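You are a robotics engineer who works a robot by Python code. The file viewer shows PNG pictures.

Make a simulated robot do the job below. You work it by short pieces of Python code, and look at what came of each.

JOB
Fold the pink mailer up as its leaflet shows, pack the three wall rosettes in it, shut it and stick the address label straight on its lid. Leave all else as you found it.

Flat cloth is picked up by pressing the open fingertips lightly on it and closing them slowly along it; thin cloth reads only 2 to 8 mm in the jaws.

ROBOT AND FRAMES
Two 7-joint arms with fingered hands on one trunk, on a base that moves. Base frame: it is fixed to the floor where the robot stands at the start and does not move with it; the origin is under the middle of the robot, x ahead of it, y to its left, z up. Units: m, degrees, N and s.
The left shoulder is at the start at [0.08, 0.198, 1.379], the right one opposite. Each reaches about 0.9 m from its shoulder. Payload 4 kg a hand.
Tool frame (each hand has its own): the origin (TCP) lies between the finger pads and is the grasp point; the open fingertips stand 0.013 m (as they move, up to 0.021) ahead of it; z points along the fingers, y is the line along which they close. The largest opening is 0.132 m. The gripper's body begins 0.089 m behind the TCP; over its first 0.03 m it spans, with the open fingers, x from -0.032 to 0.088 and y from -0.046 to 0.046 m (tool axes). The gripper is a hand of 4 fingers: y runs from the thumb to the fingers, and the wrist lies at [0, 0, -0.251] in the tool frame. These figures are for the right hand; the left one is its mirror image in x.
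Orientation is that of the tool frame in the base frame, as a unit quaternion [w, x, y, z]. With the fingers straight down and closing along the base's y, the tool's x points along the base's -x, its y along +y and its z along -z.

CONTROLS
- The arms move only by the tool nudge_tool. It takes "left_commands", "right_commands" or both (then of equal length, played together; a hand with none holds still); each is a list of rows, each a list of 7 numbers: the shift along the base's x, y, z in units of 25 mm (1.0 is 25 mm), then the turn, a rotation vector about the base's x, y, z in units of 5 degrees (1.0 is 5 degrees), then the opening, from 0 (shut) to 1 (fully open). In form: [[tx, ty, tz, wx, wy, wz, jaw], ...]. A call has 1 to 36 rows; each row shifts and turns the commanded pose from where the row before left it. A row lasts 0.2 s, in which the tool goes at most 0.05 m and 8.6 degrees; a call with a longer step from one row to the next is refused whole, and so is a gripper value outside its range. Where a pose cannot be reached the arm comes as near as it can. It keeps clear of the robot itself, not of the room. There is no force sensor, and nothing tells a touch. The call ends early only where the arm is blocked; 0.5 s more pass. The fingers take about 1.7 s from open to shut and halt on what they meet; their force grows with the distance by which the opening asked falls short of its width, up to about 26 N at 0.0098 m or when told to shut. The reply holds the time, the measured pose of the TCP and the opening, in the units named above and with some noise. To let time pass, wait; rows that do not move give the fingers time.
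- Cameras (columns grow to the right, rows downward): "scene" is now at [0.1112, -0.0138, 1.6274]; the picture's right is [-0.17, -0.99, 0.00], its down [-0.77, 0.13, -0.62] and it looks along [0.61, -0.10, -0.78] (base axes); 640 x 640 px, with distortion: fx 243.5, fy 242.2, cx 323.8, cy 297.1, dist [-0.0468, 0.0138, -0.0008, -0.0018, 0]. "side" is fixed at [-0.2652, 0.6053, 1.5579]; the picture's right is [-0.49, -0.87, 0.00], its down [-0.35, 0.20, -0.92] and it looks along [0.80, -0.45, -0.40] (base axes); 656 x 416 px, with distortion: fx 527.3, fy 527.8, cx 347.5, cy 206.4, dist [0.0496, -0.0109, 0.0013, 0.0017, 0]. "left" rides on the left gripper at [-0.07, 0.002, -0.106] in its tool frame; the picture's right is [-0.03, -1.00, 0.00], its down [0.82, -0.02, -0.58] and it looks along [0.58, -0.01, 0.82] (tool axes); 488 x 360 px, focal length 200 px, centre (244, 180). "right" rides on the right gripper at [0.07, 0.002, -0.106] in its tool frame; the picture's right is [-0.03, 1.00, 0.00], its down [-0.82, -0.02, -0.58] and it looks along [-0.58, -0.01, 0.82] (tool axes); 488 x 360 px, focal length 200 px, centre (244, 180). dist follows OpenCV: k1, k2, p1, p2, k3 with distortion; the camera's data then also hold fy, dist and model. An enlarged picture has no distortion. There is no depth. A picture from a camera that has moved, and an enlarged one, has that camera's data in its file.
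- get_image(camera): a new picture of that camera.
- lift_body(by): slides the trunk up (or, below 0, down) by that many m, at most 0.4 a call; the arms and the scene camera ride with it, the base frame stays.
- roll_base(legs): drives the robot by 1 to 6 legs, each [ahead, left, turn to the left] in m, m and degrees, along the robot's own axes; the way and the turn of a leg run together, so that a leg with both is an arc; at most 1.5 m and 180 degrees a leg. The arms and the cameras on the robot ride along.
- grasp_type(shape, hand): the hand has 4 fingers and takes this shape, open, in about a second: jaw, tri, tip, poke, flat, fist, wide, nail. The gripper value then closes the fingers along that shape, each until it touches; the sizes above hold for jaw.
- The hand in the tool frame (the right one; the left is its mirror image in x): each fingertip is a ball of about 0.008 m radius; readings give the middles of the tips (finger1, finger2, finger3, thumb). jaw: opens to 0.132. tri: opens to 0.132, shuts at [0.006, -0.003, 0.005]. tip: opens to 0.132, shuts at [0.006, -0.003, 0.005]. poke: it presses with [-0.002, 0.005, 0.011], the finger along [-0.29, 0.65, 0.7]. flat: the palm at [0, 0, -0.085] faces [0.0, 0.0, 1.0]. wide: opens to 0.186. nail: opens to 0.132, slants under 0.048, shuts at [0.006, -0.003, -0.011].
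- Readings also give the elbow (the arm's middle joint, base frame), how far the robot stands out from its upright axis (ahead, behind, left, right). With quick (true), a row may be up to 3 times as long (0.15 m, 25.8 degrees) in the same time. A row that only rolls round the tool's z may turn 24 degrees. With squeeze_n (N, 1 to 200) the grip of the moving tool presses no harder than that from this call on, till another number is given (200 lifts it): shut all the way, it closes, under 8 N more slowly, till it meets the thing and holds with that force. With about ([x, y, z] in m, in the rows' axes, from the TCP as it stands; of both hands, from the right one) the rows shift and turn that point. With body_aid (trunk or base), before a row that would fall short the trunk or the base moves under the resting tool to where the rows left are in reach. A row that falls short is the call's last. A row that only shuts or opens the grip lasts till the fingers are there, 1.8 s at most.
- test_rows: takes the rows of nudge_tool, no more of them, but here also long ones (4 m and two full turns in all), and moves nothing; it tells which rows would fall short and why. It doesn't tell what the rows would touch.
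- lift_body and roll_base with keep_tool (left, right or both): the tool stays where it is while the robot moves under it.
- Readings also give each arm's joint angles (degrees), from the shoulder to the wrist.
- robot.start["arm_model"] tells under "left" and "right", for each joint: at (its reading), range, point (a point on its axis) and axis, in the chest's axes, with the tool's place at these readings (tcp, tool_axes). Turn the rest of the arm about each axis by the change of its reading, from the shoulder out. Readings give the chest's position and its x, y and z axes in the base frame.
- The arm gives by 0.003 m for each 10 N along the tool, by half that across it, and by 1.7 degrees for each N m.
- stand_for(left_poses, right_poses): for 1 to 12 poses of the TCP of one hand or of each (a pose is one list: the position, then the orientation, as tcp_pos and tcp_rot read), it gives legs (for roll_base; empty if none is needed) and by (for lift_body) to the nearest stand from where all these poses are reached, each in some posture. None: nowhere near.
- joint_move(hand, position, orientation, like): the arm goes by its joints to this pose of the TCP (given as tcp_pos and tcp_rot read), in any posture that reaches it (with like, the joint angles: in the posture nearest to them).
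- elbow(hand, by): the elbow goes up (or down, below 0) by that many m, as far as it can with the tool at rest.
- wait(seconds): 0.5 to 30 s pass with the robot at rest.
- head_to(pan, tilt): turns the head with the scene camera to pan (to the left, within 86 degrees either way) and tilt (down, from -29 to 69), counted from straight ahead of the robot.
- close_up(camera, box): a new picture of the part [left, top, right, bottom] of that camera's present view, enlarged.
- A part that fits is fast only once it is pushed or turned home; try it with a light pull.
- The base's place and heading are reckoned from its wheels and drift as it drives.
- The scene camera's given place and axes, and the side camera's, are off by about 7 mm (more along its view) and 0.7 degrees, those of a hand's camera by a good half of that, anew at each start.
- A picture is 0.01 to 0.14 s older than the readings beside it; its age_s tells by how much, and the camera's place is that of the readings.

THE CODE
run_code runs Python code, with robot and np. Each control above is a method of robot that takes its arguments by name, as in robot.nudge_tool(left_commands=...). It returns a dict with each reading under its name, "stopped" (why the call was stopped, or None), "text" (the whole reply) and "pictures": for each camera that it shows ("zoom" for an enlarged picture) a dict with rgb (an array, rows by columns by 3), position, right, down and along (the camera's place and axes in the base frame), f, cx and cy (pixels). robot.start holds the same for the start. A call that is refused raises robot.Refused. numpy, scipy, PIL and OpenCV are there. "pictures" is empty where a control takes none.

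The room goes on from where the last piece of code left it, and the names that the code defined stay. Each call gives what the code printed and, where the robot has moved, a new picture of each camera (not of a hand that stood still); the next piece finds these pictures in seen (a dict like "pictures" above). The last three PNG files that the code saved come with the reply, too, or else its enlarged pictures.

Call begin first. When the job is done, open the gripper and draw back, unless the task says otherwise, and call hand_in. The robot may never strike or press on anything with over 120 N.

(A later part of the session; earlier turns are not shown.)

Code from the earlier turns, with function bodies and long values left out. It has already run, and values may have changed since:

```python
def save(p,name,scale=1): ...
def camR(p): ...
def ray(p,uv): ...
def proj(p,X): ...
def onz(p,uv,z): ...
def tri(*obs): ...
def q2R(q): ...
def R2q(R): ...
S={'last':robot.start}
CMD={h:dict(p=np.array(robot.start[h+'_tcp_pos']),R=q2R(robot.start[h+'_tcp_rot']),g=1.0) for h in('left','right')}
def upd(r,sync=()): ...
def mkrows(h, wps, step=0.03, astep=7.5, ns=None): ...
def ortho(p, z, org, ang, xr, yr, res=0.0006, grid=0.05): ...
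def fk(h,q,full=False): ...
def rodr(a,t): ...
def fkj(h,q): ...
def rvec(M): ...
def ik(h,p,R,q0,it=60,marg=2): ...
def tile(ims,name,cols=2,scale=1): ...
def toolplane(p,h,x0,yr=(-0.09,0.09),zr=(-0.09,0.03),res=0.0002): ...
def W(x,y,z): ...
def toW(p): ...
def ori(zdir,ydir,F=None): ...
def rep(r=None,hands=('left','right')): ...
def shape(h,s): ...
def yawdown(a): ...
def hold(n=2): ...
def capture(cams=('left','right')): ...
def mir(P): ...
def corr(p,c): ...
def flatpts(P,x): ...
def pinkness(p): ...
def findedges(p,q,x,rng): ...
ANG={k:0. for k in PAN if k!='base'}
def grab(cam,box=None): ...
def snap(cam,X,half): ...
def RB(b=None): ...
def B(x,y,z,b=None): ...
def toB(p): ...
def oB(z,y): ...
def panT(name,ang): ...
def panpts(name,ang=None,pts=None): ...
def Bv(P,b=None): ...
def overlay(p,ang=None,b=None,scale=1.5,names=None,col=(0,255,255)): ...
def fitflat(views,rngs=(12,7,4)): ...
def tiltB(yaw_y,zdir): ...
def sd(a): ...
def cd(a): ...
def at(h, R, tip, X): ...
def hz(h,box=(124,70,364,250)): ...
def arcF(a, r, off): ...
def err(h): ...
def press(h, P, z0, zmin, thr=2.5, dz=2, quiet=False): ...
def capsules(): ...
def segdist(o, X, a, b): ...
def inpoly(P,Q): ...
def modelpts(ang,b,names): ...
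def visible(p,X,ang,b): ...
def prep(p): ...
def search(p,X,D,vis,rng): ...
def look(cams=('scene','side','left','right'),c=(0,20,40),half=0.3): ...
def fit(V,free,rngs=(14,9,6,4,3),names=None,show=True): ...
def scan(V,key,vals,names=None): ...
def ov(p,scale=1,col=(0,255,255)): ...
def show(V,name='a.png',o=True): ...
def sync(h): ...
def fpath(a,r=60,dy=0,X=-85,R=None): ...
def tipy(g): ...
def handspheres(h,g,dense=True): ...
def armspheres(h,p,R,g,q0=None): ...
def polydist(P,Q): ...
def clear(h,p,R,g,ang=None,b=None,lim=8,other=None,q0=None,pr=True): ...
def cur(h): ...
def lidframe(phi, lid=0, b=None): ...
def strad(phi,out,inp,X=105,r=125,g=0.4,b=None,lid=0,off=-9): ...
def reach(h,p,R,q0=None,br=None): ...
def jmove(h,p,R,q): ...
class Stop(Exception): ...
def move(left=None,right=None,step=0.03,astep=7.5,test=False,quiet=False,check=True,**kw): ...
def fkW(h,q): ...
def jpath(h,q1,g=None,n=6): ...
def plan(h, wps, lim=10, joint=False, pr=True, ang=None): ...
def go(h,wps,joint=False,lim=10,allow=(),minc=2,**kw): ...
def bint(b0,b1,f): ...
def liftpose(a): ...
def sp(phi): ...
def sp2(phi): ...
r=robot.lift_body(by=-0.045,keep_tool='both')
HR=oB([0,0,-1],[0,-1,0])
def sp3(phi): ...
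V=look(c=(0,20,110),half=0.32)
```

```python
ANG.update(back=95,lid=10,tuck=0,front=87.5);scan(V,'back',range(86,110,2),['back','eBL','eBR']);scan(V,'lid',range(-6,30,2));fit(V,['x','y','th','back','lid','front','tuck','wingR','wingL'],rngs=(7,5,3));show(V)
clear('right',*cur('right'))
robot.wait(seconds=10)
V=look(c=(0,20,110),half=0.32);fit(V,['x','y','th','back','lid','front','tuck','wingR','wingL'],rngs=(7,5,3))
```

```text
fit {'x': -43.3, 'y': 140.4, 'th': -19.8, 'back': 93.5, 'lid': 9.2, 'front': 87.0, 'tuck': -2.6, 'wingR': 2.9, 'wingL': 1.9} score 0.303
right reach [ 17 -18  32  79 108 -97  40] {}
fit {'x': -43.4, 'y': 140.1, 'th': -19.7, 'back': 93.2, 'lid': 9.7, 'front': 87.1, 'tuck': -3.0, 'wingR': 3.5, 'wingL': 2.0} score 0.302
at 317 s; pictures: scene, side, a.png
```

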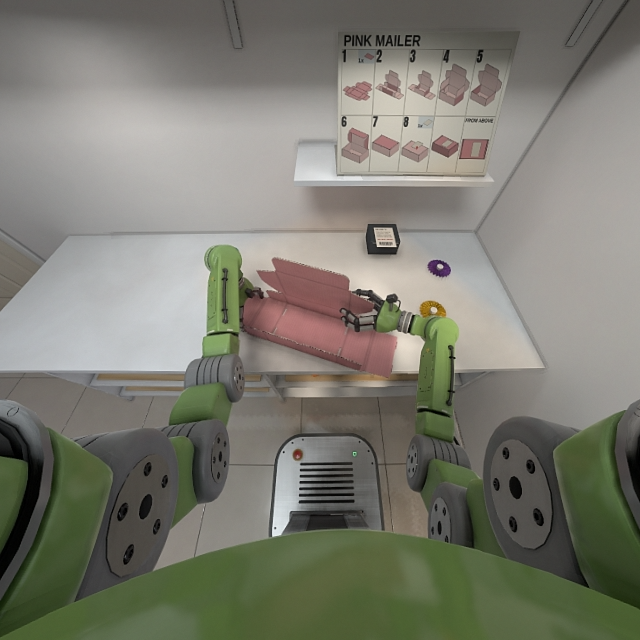

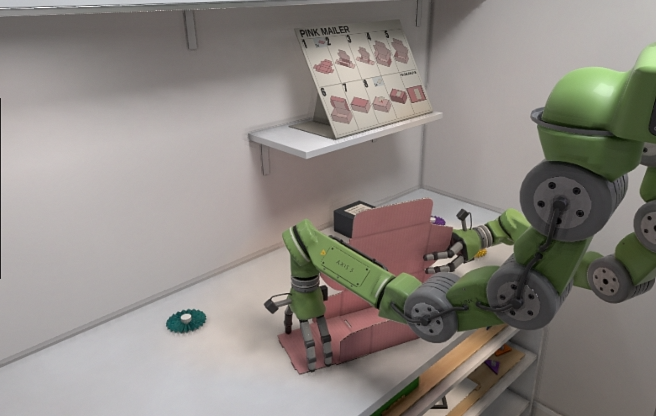

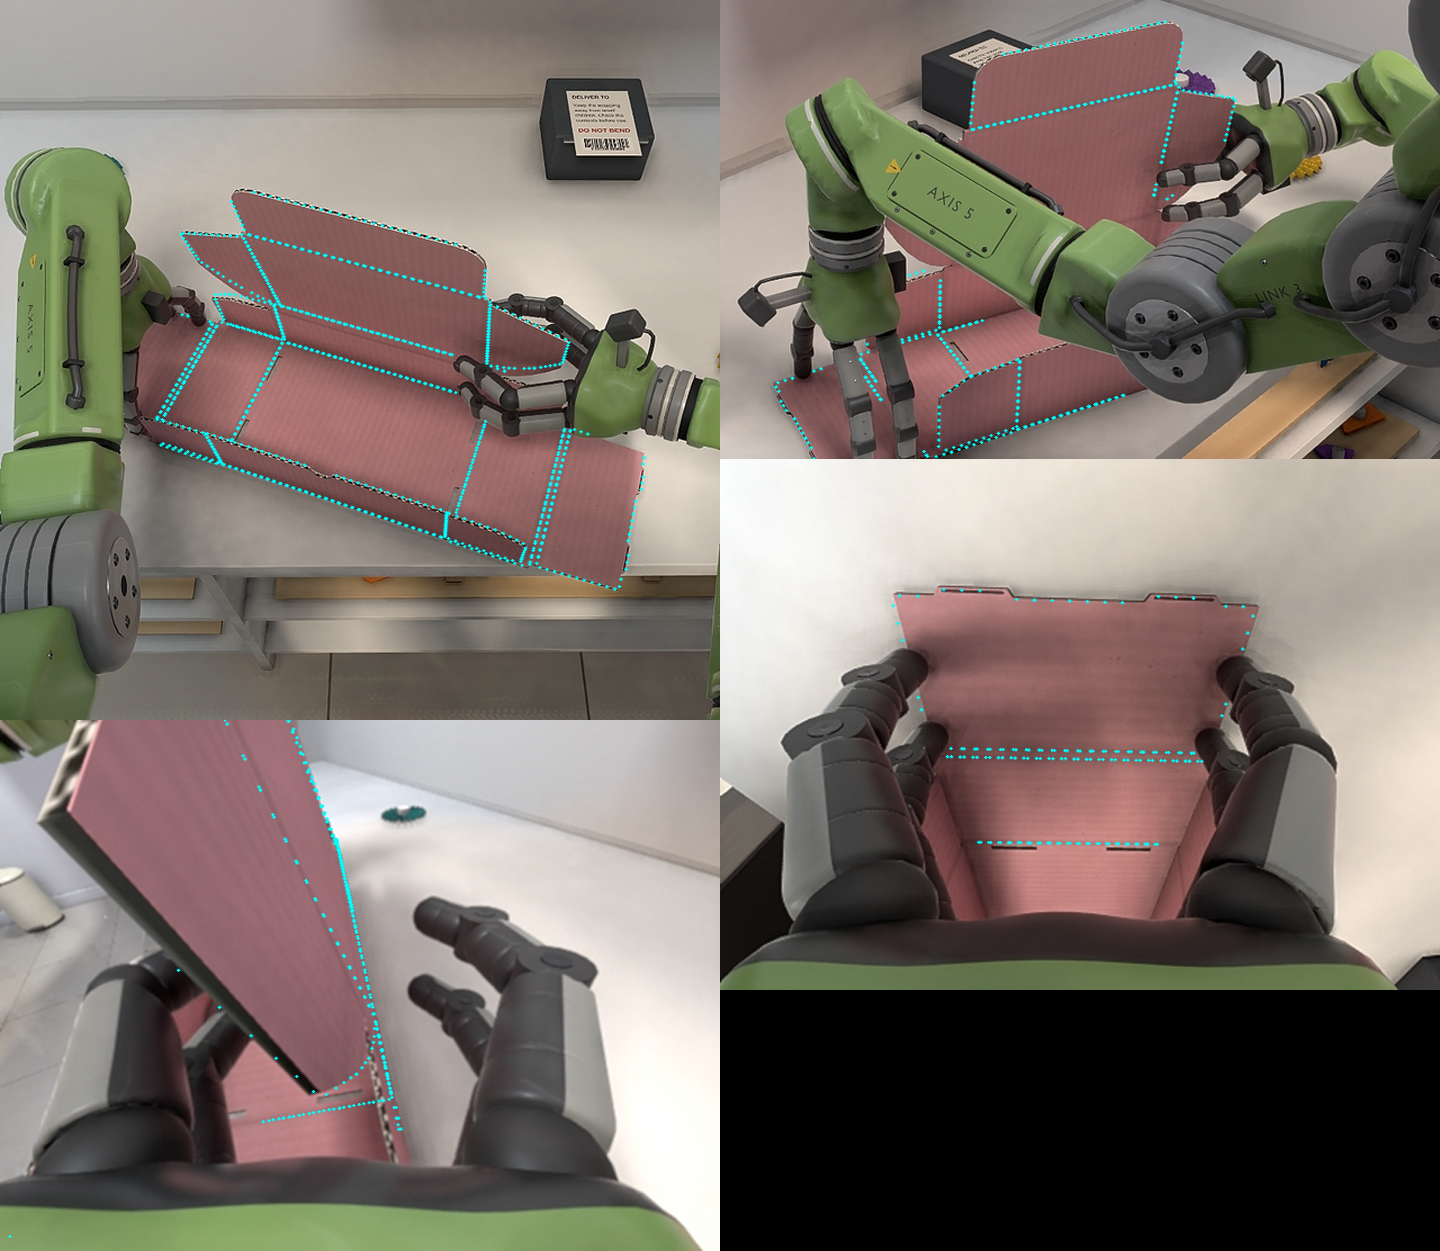

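```python
def lidgrip(phi,lid,g,X=100,r=116,inp=8):
    Rm,P=lidframe(phi,lid);R=ori([-cd(inp),-sd(inp),0],[0,0,-1],Rm)
    return at('right',R,(0,0,5),P(X,r,0)),R,g
clear('right',*lidgrip(93,9.5,0.3));clear('right',*lidgrip(91,-25,0.04),ang=dict(back=91,lid=-25))
move(right=[lidgrip(93,9.5,0.3)],step=0.01,quiet=True)
move(right=[lidgrip(93,9.5,0.04)],quiet=True)
move(right=[lidgrip(91,l,0.04) for l in(5,0,-5,-10,-15,-20)],astep=3);print(S['last']['right_fingertips'])
ANG.update(back=91,lid=-12);V=look(c=(0,40,110),half=0.32);scan(V,'lid',range(-30,10,2));fit(V,['x','y','th','back','lid','tuck','wingR','wingL'],rngs=(7,5,3));show(V)
```

```text
right reach [  17  -11   28   75  115 -104   22] {}
right reach [  17   -3   30   61  119 -111   58] {'lid:Ptip': 2, 'lid:Pd': 4, 'lid:Mtip': 2, 'lid:Md': 4, 'wingR:Ptip': 3, 'wingR:Pd': 4, 'wingR:Mtip': 3, 'wingR:Md': 4}
right W [ 83.9 187.5 116.8] err [-1.   0.5  1.3] deg [ 0.3  0.3 -0.2] w 0.0054 J [  18   -4   30   63  118 -110   54]
 t 322.3 chest z 1.2929
[[0.0181, 0.0114, 0.006], [-0.0175, 0.012, 0.0058], [-0.0177, -0.0099, 0.0049], [0.0188, -0.0116, 0.0049]]
fit {'x': -43.6, 'y': 140.1, 'th': -19.8, 'back': 85.3, 'lid': -2.5, 'tuck': 1.1, 'wingR': 3.2, 'wingL': -0.3} score 0.27
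at 322 s; pictures: scene, right, side, a.png
```

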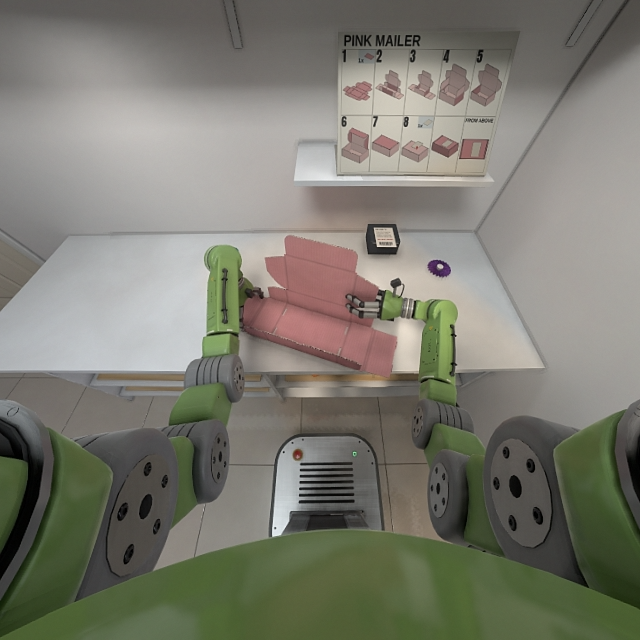

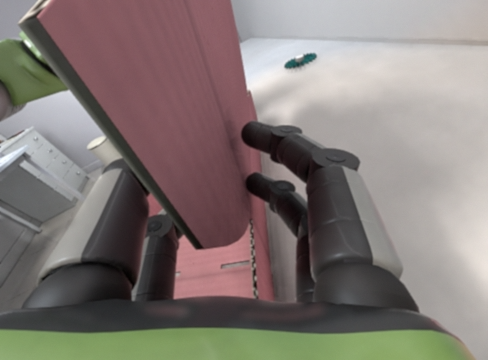

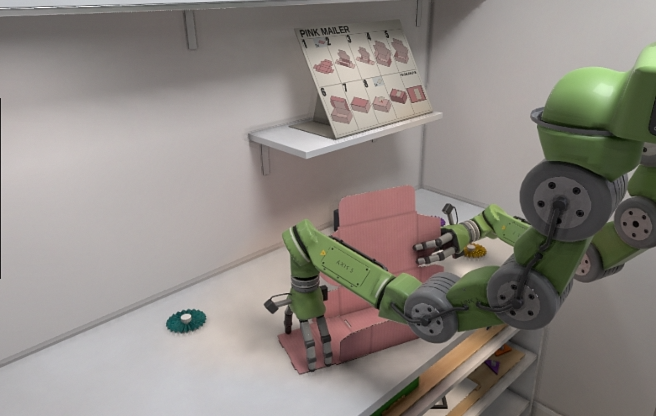

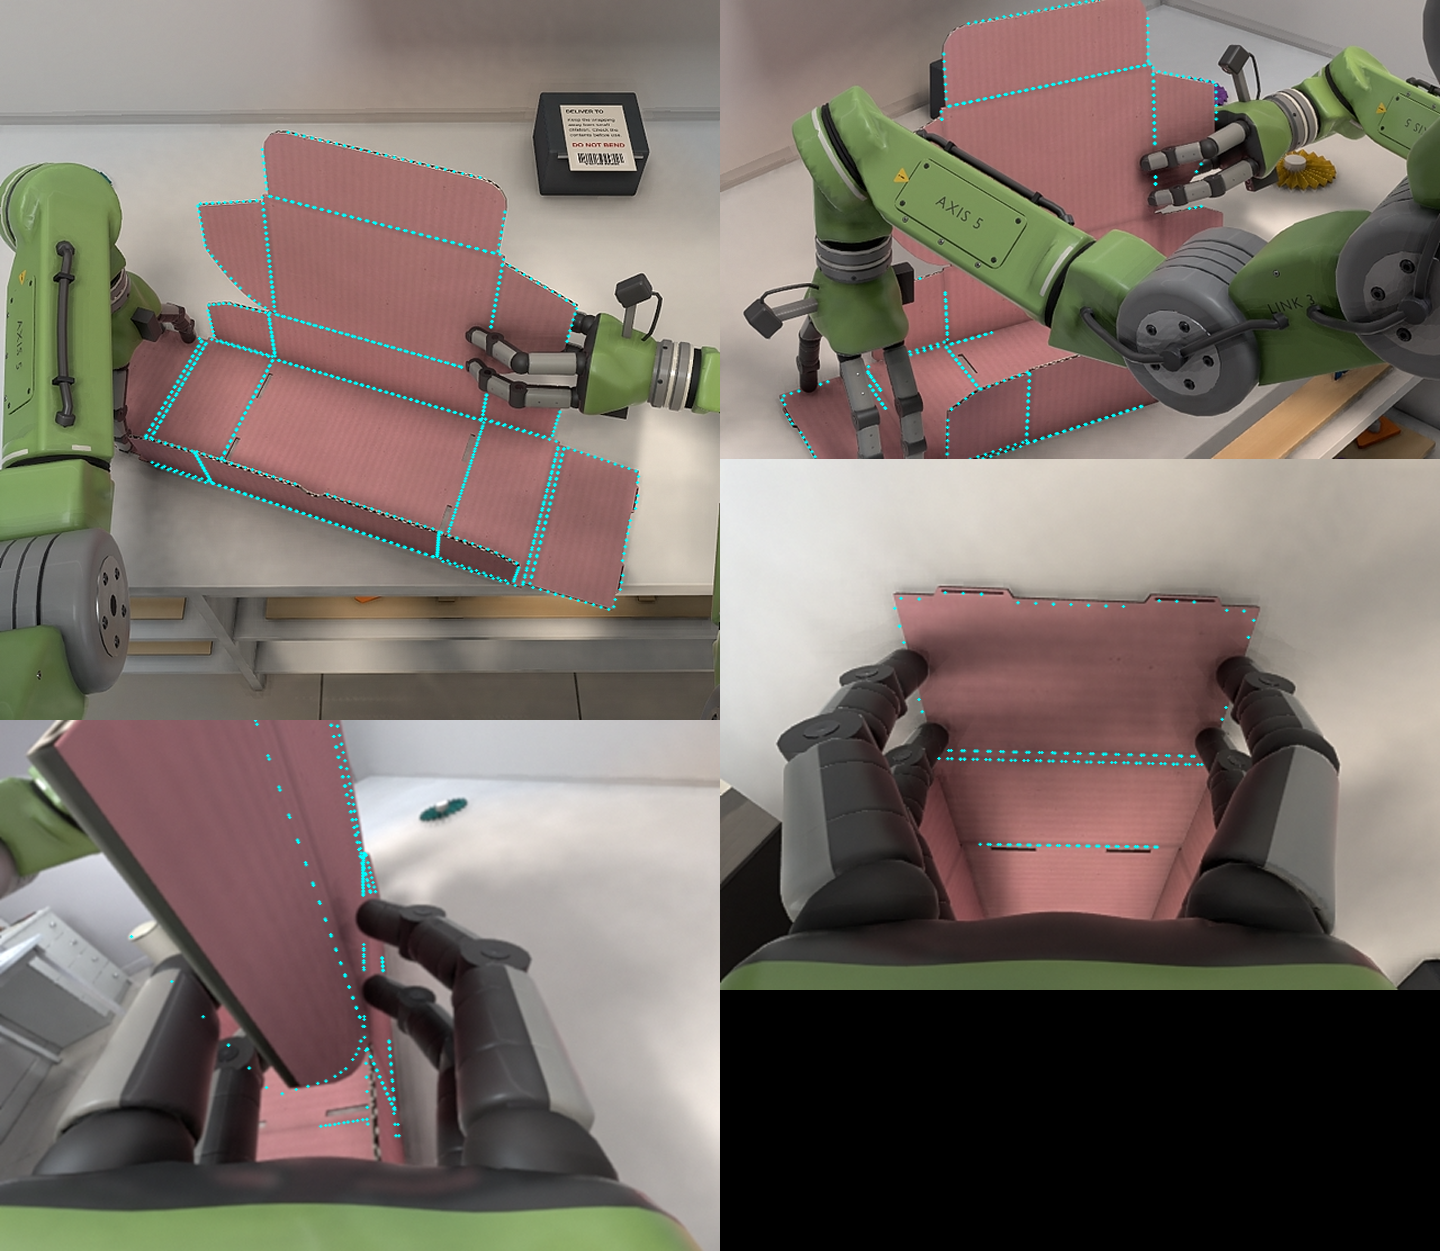

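```python
move(right=[lidgrip(92,-12,0.04)],quiet=True)
move(right=[(None,None,0)],squeeze_n=8,quiet=True)
move(right=[lidgrip(92,l,0.0) for l in(-16,-20,-25,-30)],astep=3);print(S['last']['right_fingertips'])
ANG.update(back=90,lid=-25);V=look(c=(0,40,110),half=0.32);scan(V,'back',range(80,100,2),['back','eBL','eBR']);scan(V,'lid',range(-40,0,2));fit(V,['x','y','th','back','lid','tuck','wingR','wingL'],rngs=(7,5,3));show(V,'b.png')
move(right=[lidgrip(92,l,0.0) for l in(-20,-12)],quiet=True)
move(right=[lidgrip(92,-8,0.45)],squeeze_n=200,quiet=True)
ANG.update(back=90,lid=-5);V=look(c=(0,40,110),half=0.32);scan(V,'back',range(80,100,2),['back','eBL','eBR']);scan(V,'lid',range(-30,20,2));fit(V,['x','y','th','back','lid','tuck','wingR','wingL'],rngs=(7,5,3));show(V)
```

```text
right W [ 86.1 192.6 114.6] err [-0.2  1.6  1.6] deg [ 0.6  0.  -0.2] w 0.0029 J [  17   -2   30   60  119 -111   61]
 t 325.9 chest z 1.293
[[0.0185, 0.0048, 0.0051], [-0.0183, 0.0101, 0.005], [-0.0181, -0.0051, 0.0041], [0.0183, -0.0101, 0.0043]]
fit {'x': -43.6, 'y': 139.8, 'th': -19.8, 'back': 84.9, 'lid': -13.1, 'tuck': 5.6, 'wingR': 2.8, 'wingL': 1.4} score 0.282
fit {'x': -43.4, 'y': 139.9, 'th': -19.9, 'back': 87.0, 'lid': 2.2, 'tuck': 1.1, 'wingR': 3.4, 'wingL': 2.2} score 0.304
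at 328 s; pictures: scene, right, side, b.png, a.png
```

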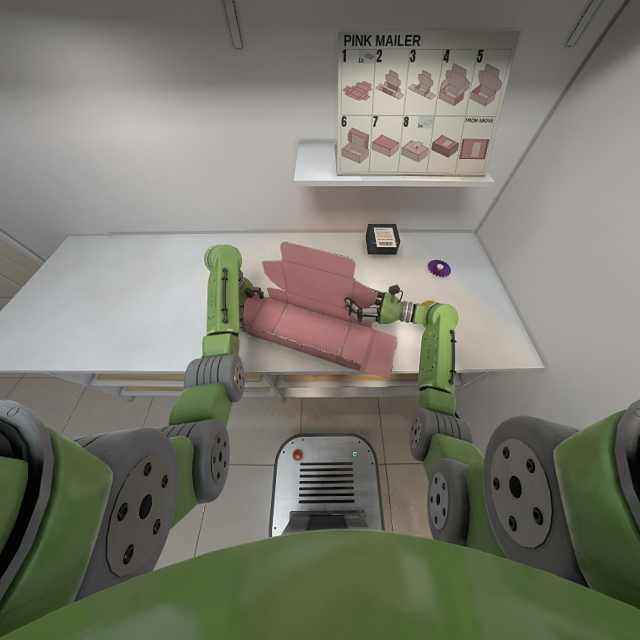

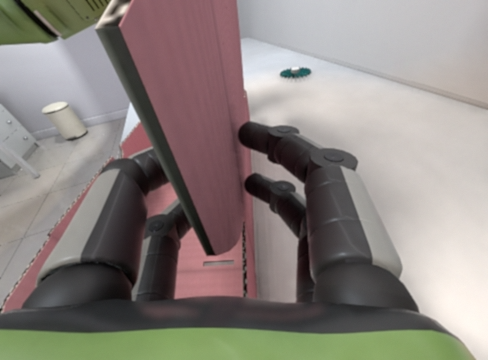

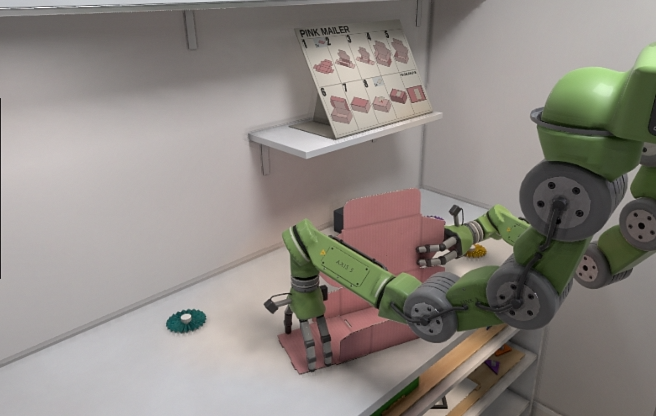

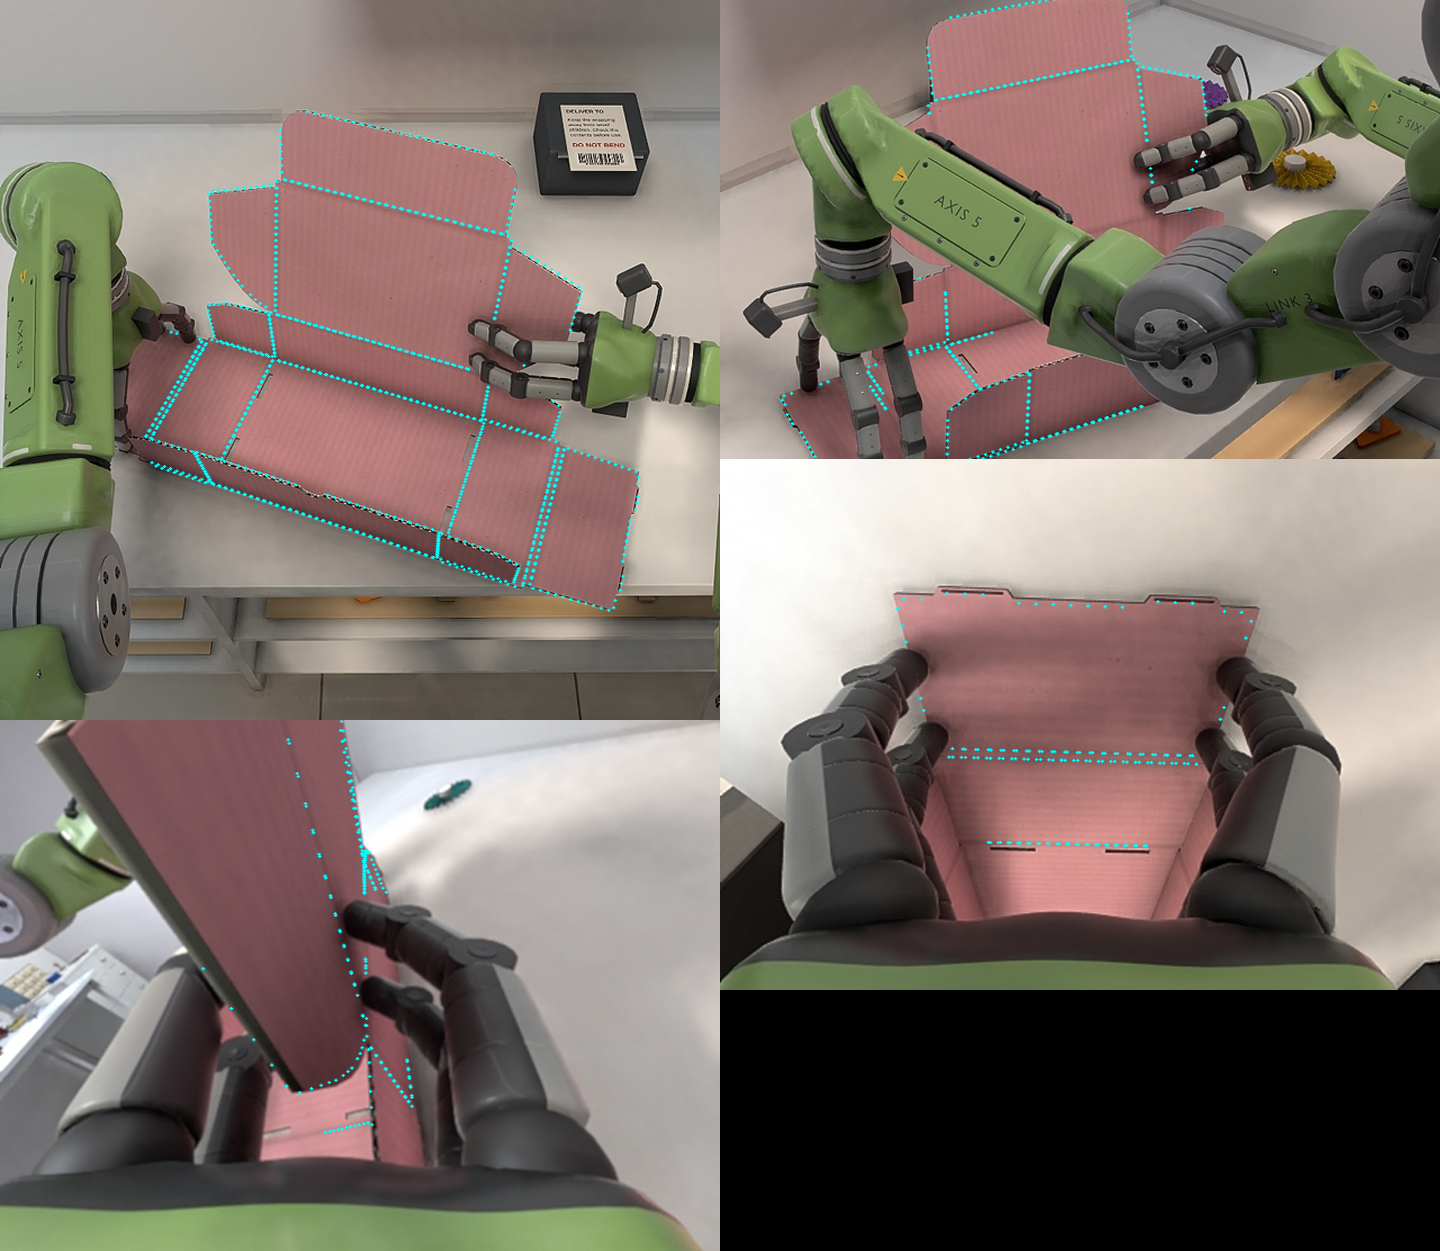

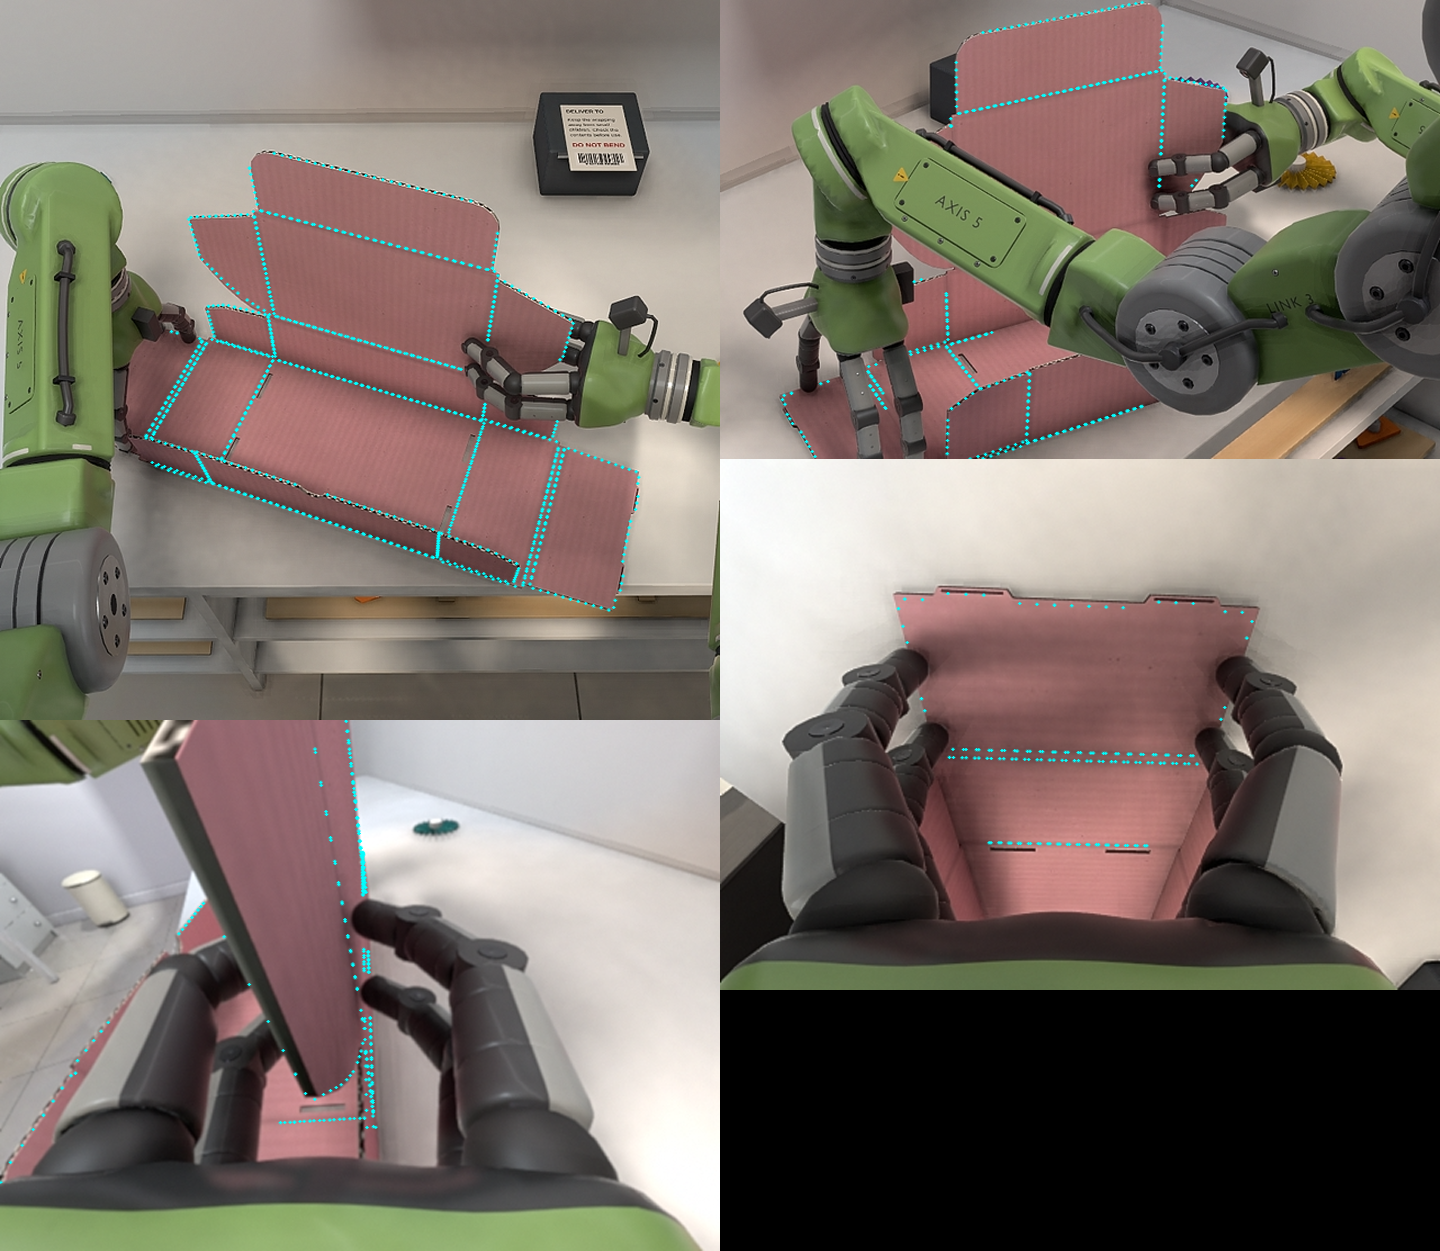

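```python
rep();print(S['last']['right_fingertips'],CMD['right']['g'])
r=move(right=[(None,None,0.45)]);print(r['right_fingertips'])
V=look(c=(0,40,110),half=0.32);scan(V,'back',range(80,100,2),['back','eBL','eBR']);scan(V,'lid',range(-30,20,2));fit(V,['x','y','th','back','lid','tuck','wingR','wingL'],rngs=(7,5,3));show(V)
```

```text
left W [-261.9  219.1   12.9] err [ 1.4 -0.   6.9] deg [ 0.5  0.4 -0.1] w 0.1213 J [   8   12   32   58   46 -128 -162]
right W [ 80.3 178.8 118.9] err [-1.1  1.8  1.5] deg [-0.2 -0.1 -0.4] w 0.0066 J [  17   -8   31   69  116 -108   42]
 t 327.9 chest z 1.2929
[[0.0175, 0.008, 0.0051], [-0.0181, 0.0107, 0.0045], [-0.0183, -0.0081, 0.0054], [0.019, -0.0105, 0.0045]] 0.45
right W [ 80.1 178.7 118.5] err [-1.3  1.8  1.1] deg [-0.3 -0.1 -0.2] w 0.0596 J [  17   -8   31   69  116 -108   42]
 t 328.9 chest z 1.2929
[[0.0174, 0.0379, 0.0055], [-0.0182, 0.0375, 0.0045], [-0.0179, -0.0376, 0.0041], [0.0182, -0.0389, 0.0049]]
fit {'x': -43.4, 'y': 140.2, 'th': -19.9, 'back': 85.2, 'lid': 17.8, 'tuck': -3.9, 'wingR': 4.5, 'wingL': 3.8} score 0.29
at 329 s; pictures: scene, right, side, a.png
```

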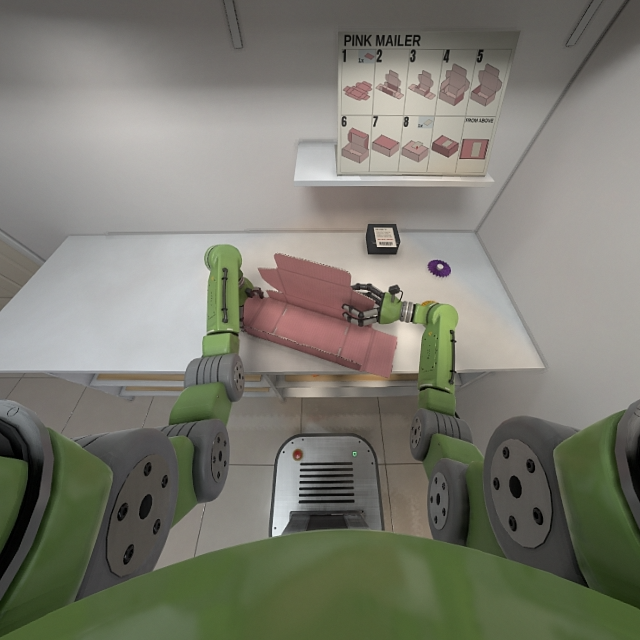

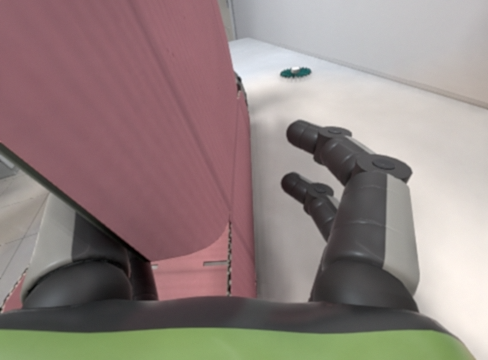

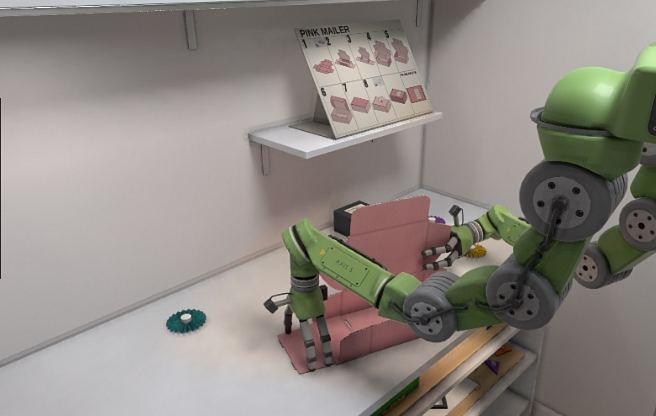

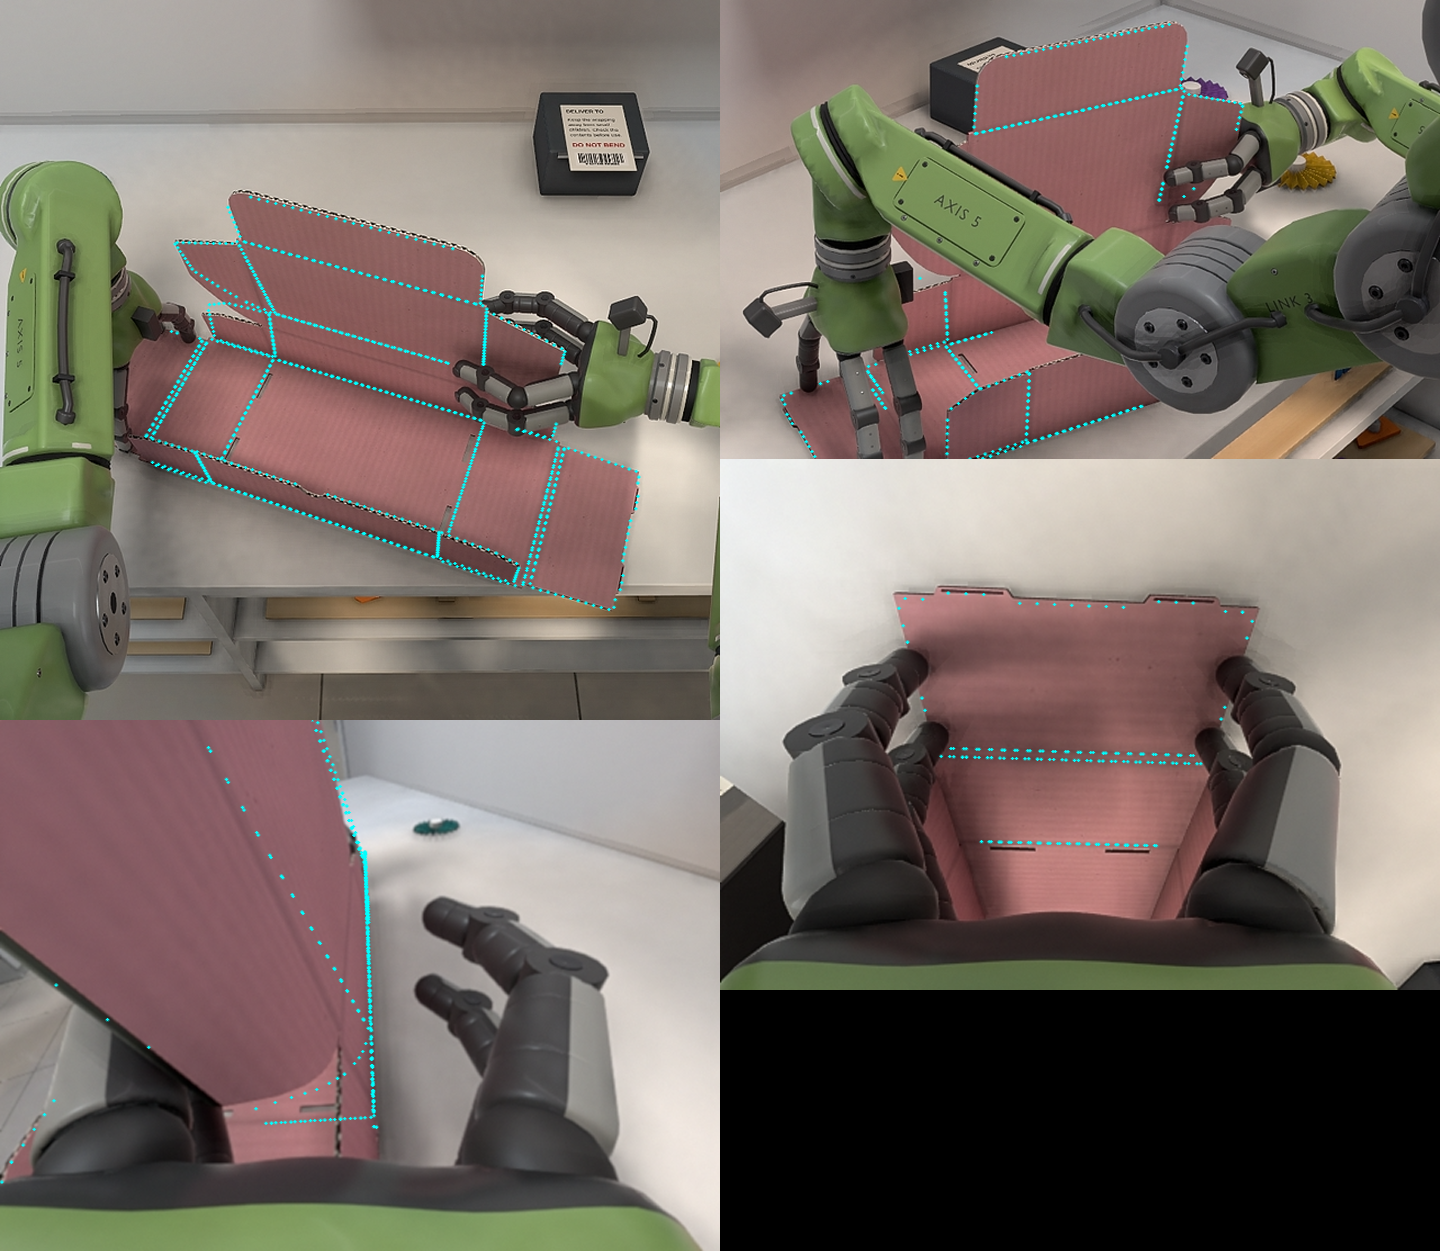

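```python
ANG.update(back=93,lid=9,tuck=0);fit(V,['back','lid'],rngs=(4,3))
move(right=[lidgrip(93,9,0.45)],quiet=True)
move(right=[(None,None,0)],squeeze_n=20,quiet=True)
move(right=[lidgrip(96,l,0.0) for l in(0,-10,-20,-30,-38,-45)],astep=4);print(S['last']['right_fingertips'])
ANG.update(back=92,lid=-35);V=look(c=(0,60,110),half=0.32);scan(V,'back',range(80,104,2),['back','eBL','eBR']);scan(V,'lid',range(-50,-10,2));fit(V,['back','lid','tuck'],rngs=(5,3));show(V,'b.png')
move(right=[lidgrip(92,l,0.0) for l in(-35,-25,-15,-8)],quiet=True)
move(right=[(None,None,0.45)],squeeze_n=200,quiet=True)
ANG.update(back=90,lid=-5);V=look(c=(0,40,110),half=0.32);scan(V,'back',range(80,100,2),['back','eBL','eBR']);scan(V,'lid',range(-30,20,2));fit(V,['x','y','th','back','lid','tuck'],rngs=(5,3));show(V)
```

```text
fit {'back': 93.8, 'lid': 5.9} score 0.259
right W [ 86.9 192.4 110. ] err [0.  0.5 1.6] deg [ 0.5 -0.   0.1] w 0.0036 J [  18   -1   31   56  121 -113   71]
 t 336.6 chest z 1.2927
[[0.0183, 0.0031, 0.0032], [-0.0176, 0.0061, 0.0034], [-0.0177, -0.0076, 0.0037], [0.0178, -0.0097, 0.0053]]
fit {'back': 91.9, 'lid': -40.7, 'tuck': 13.8} score 0.202
fit {'x': -44.6, 'y': 137.2, 'th': -20.5, 'back': 81.6, 'lid': 16.4, 'tuck': -2.1} score 0.256
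at 340 s; pictures: scene, side, b.png, a.png
```

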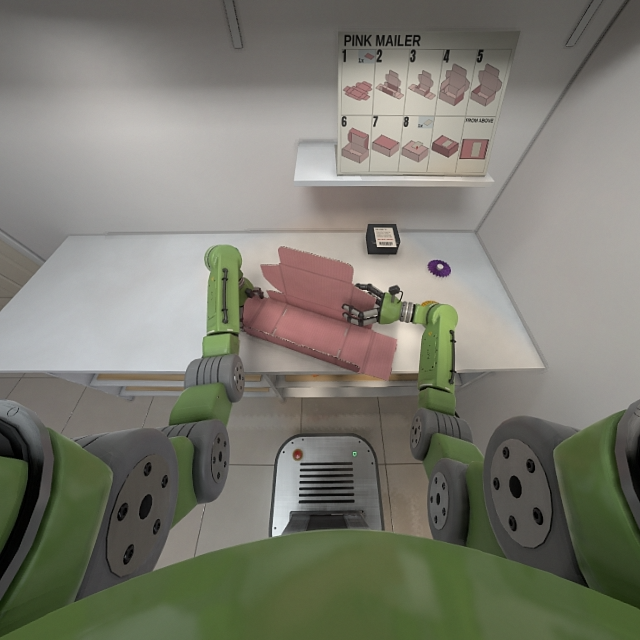

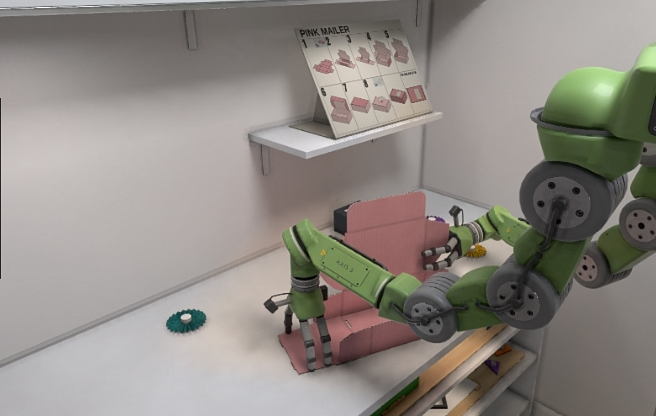

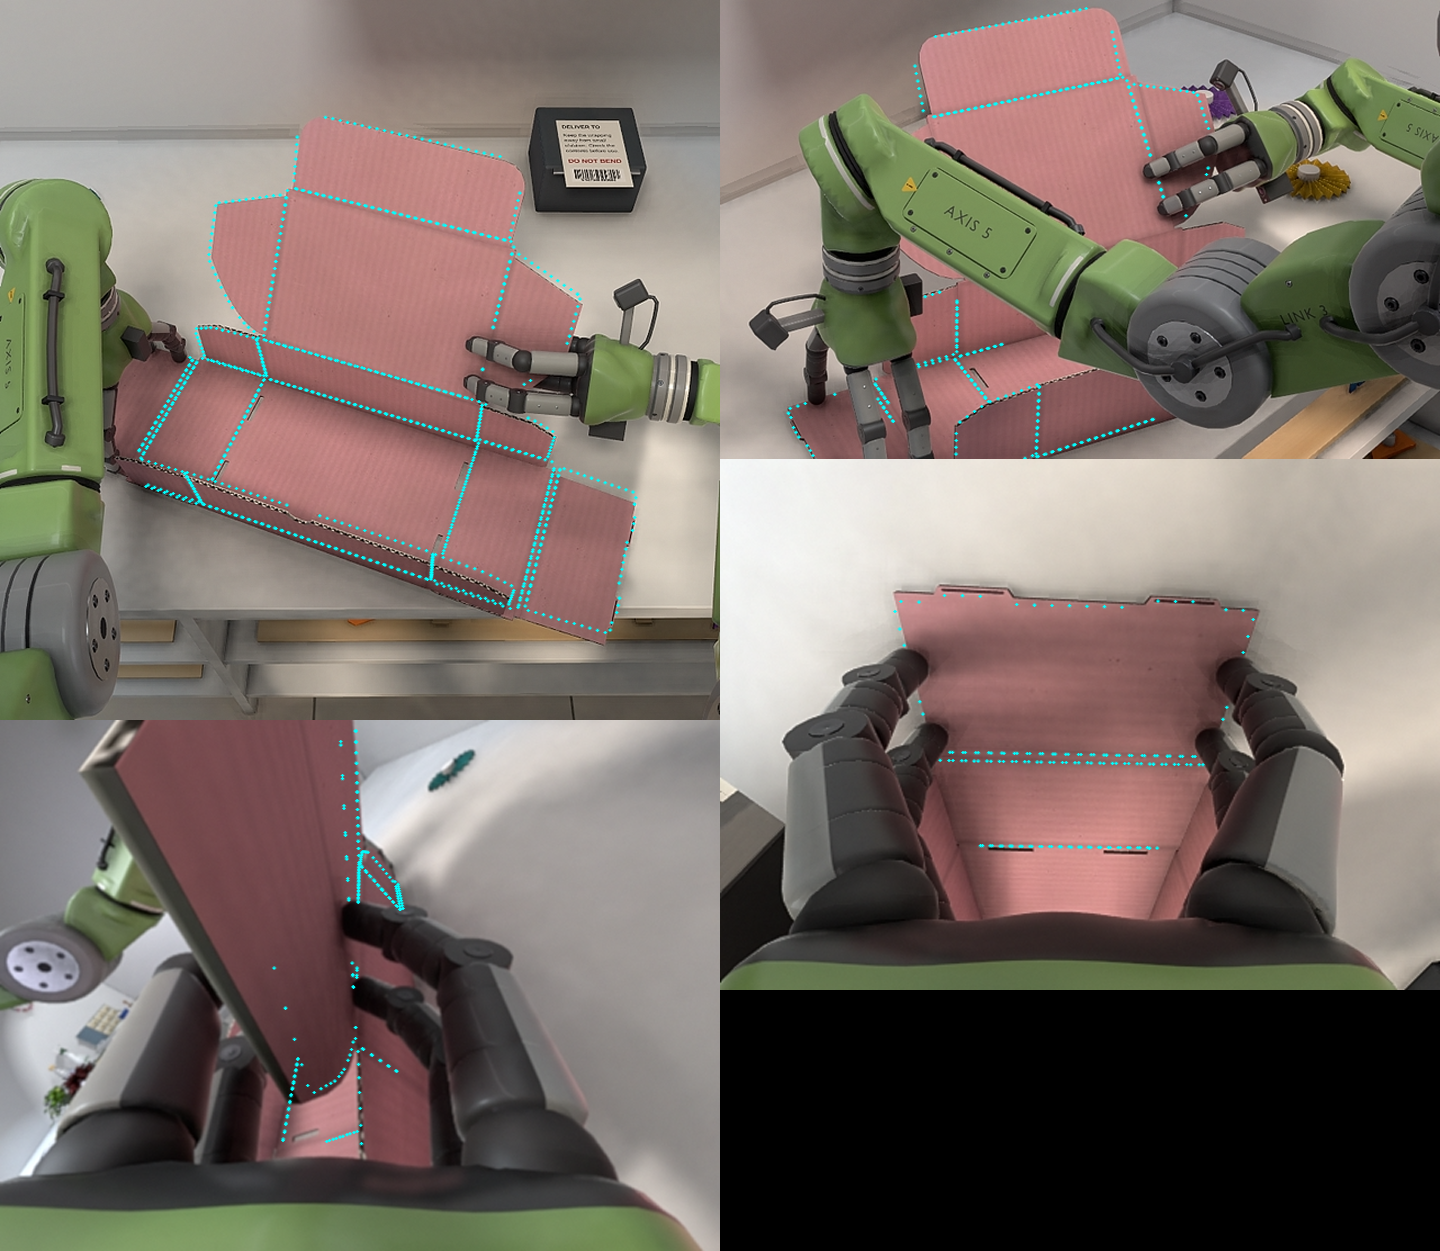

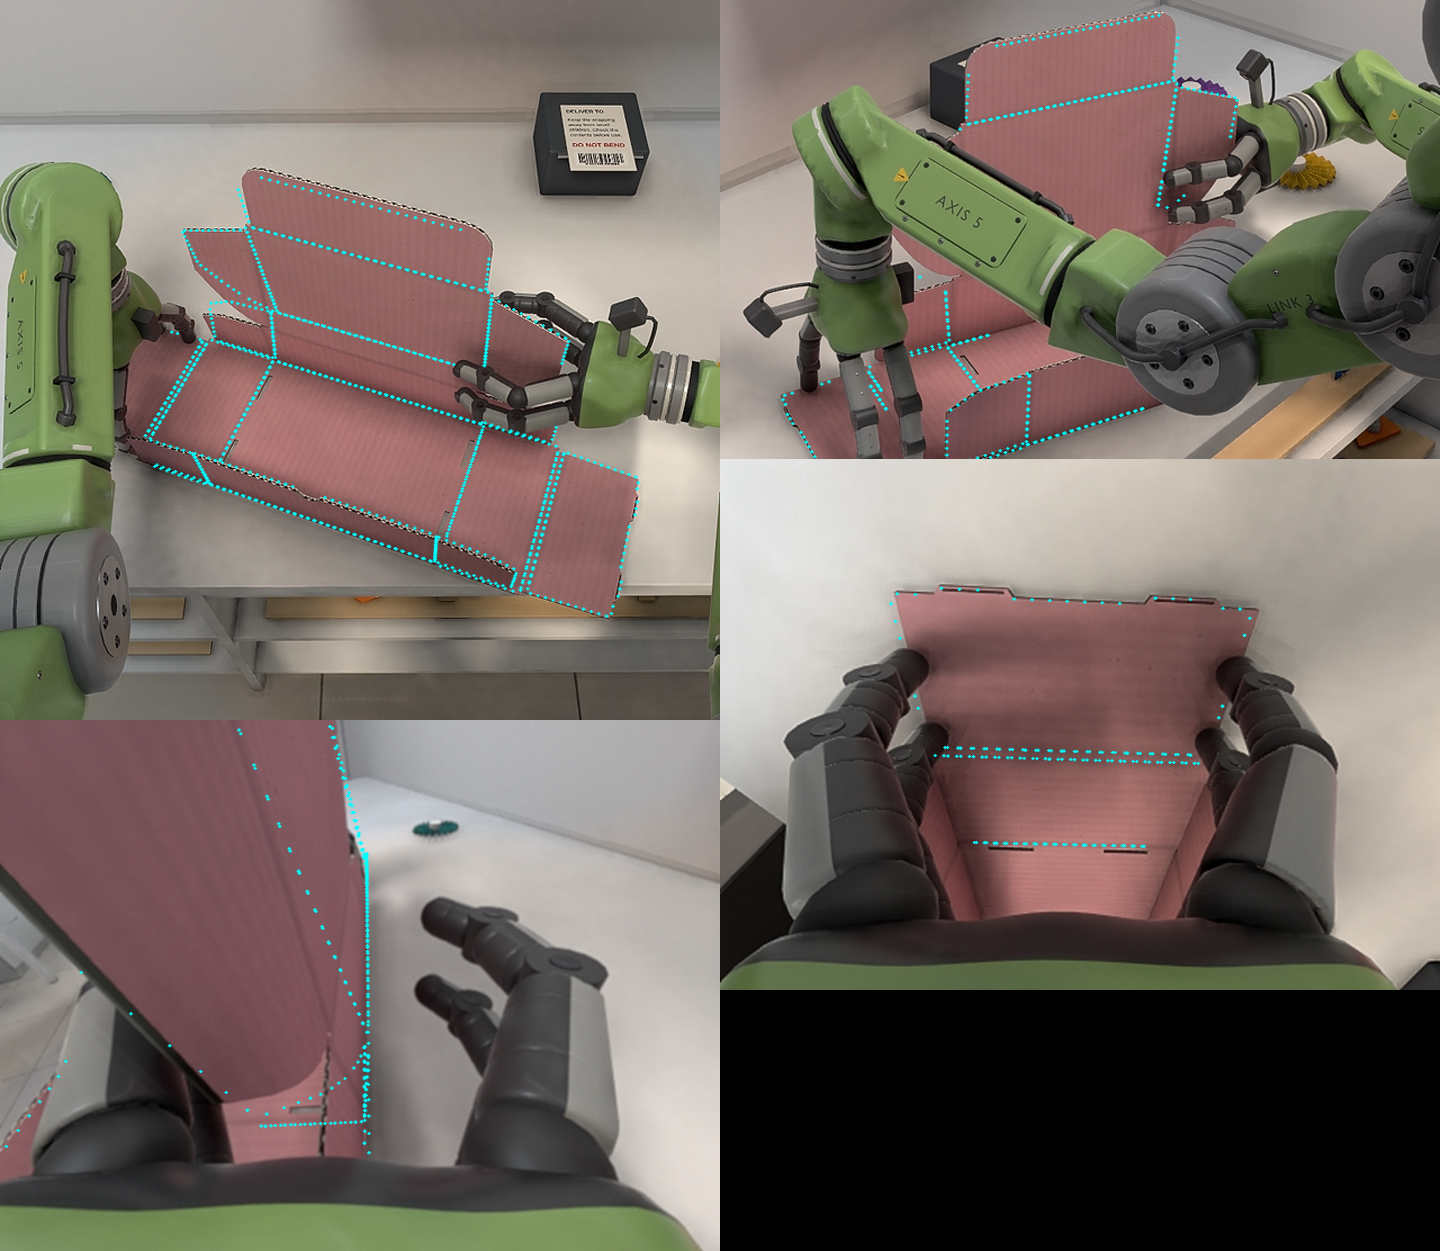

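```python
p,R,g=cur('right')
move(right=[(p-R.apply([0,0,0.11]),R,g)],step=0.02)
ANG.update(back=93,lid=2,tuck=0,wingR=2,wingL=2)
V=look(c=(0,20,110),half=0.32);fit(V,['x','y','th','back','lid','tuck','front','wingR','wingL','eBR','eBL'],rngs=(5,4,3));show(V)
```

```text
right W [184.1 143.7 132.8] err [-0.5  1.8  0.1] deg [-0.   0.1 -0.2] w 0.059 J [  33   -8   35   65  131 -132   54]
 t 341.6 chest z 1.2919
fit {'x': -44.7, 'y': 136.7, 'th': -20.8, 'back': 96.6, 'lid': -5.8, 'tuck': 1.4, 'front': 86.9, 'wingR': 1.8, 'wingL': 0.1, 'eBR': -1.2, 'eBL': -1.2} score 0.276
at 342 s; pictures: scene, right, side, a.png
```

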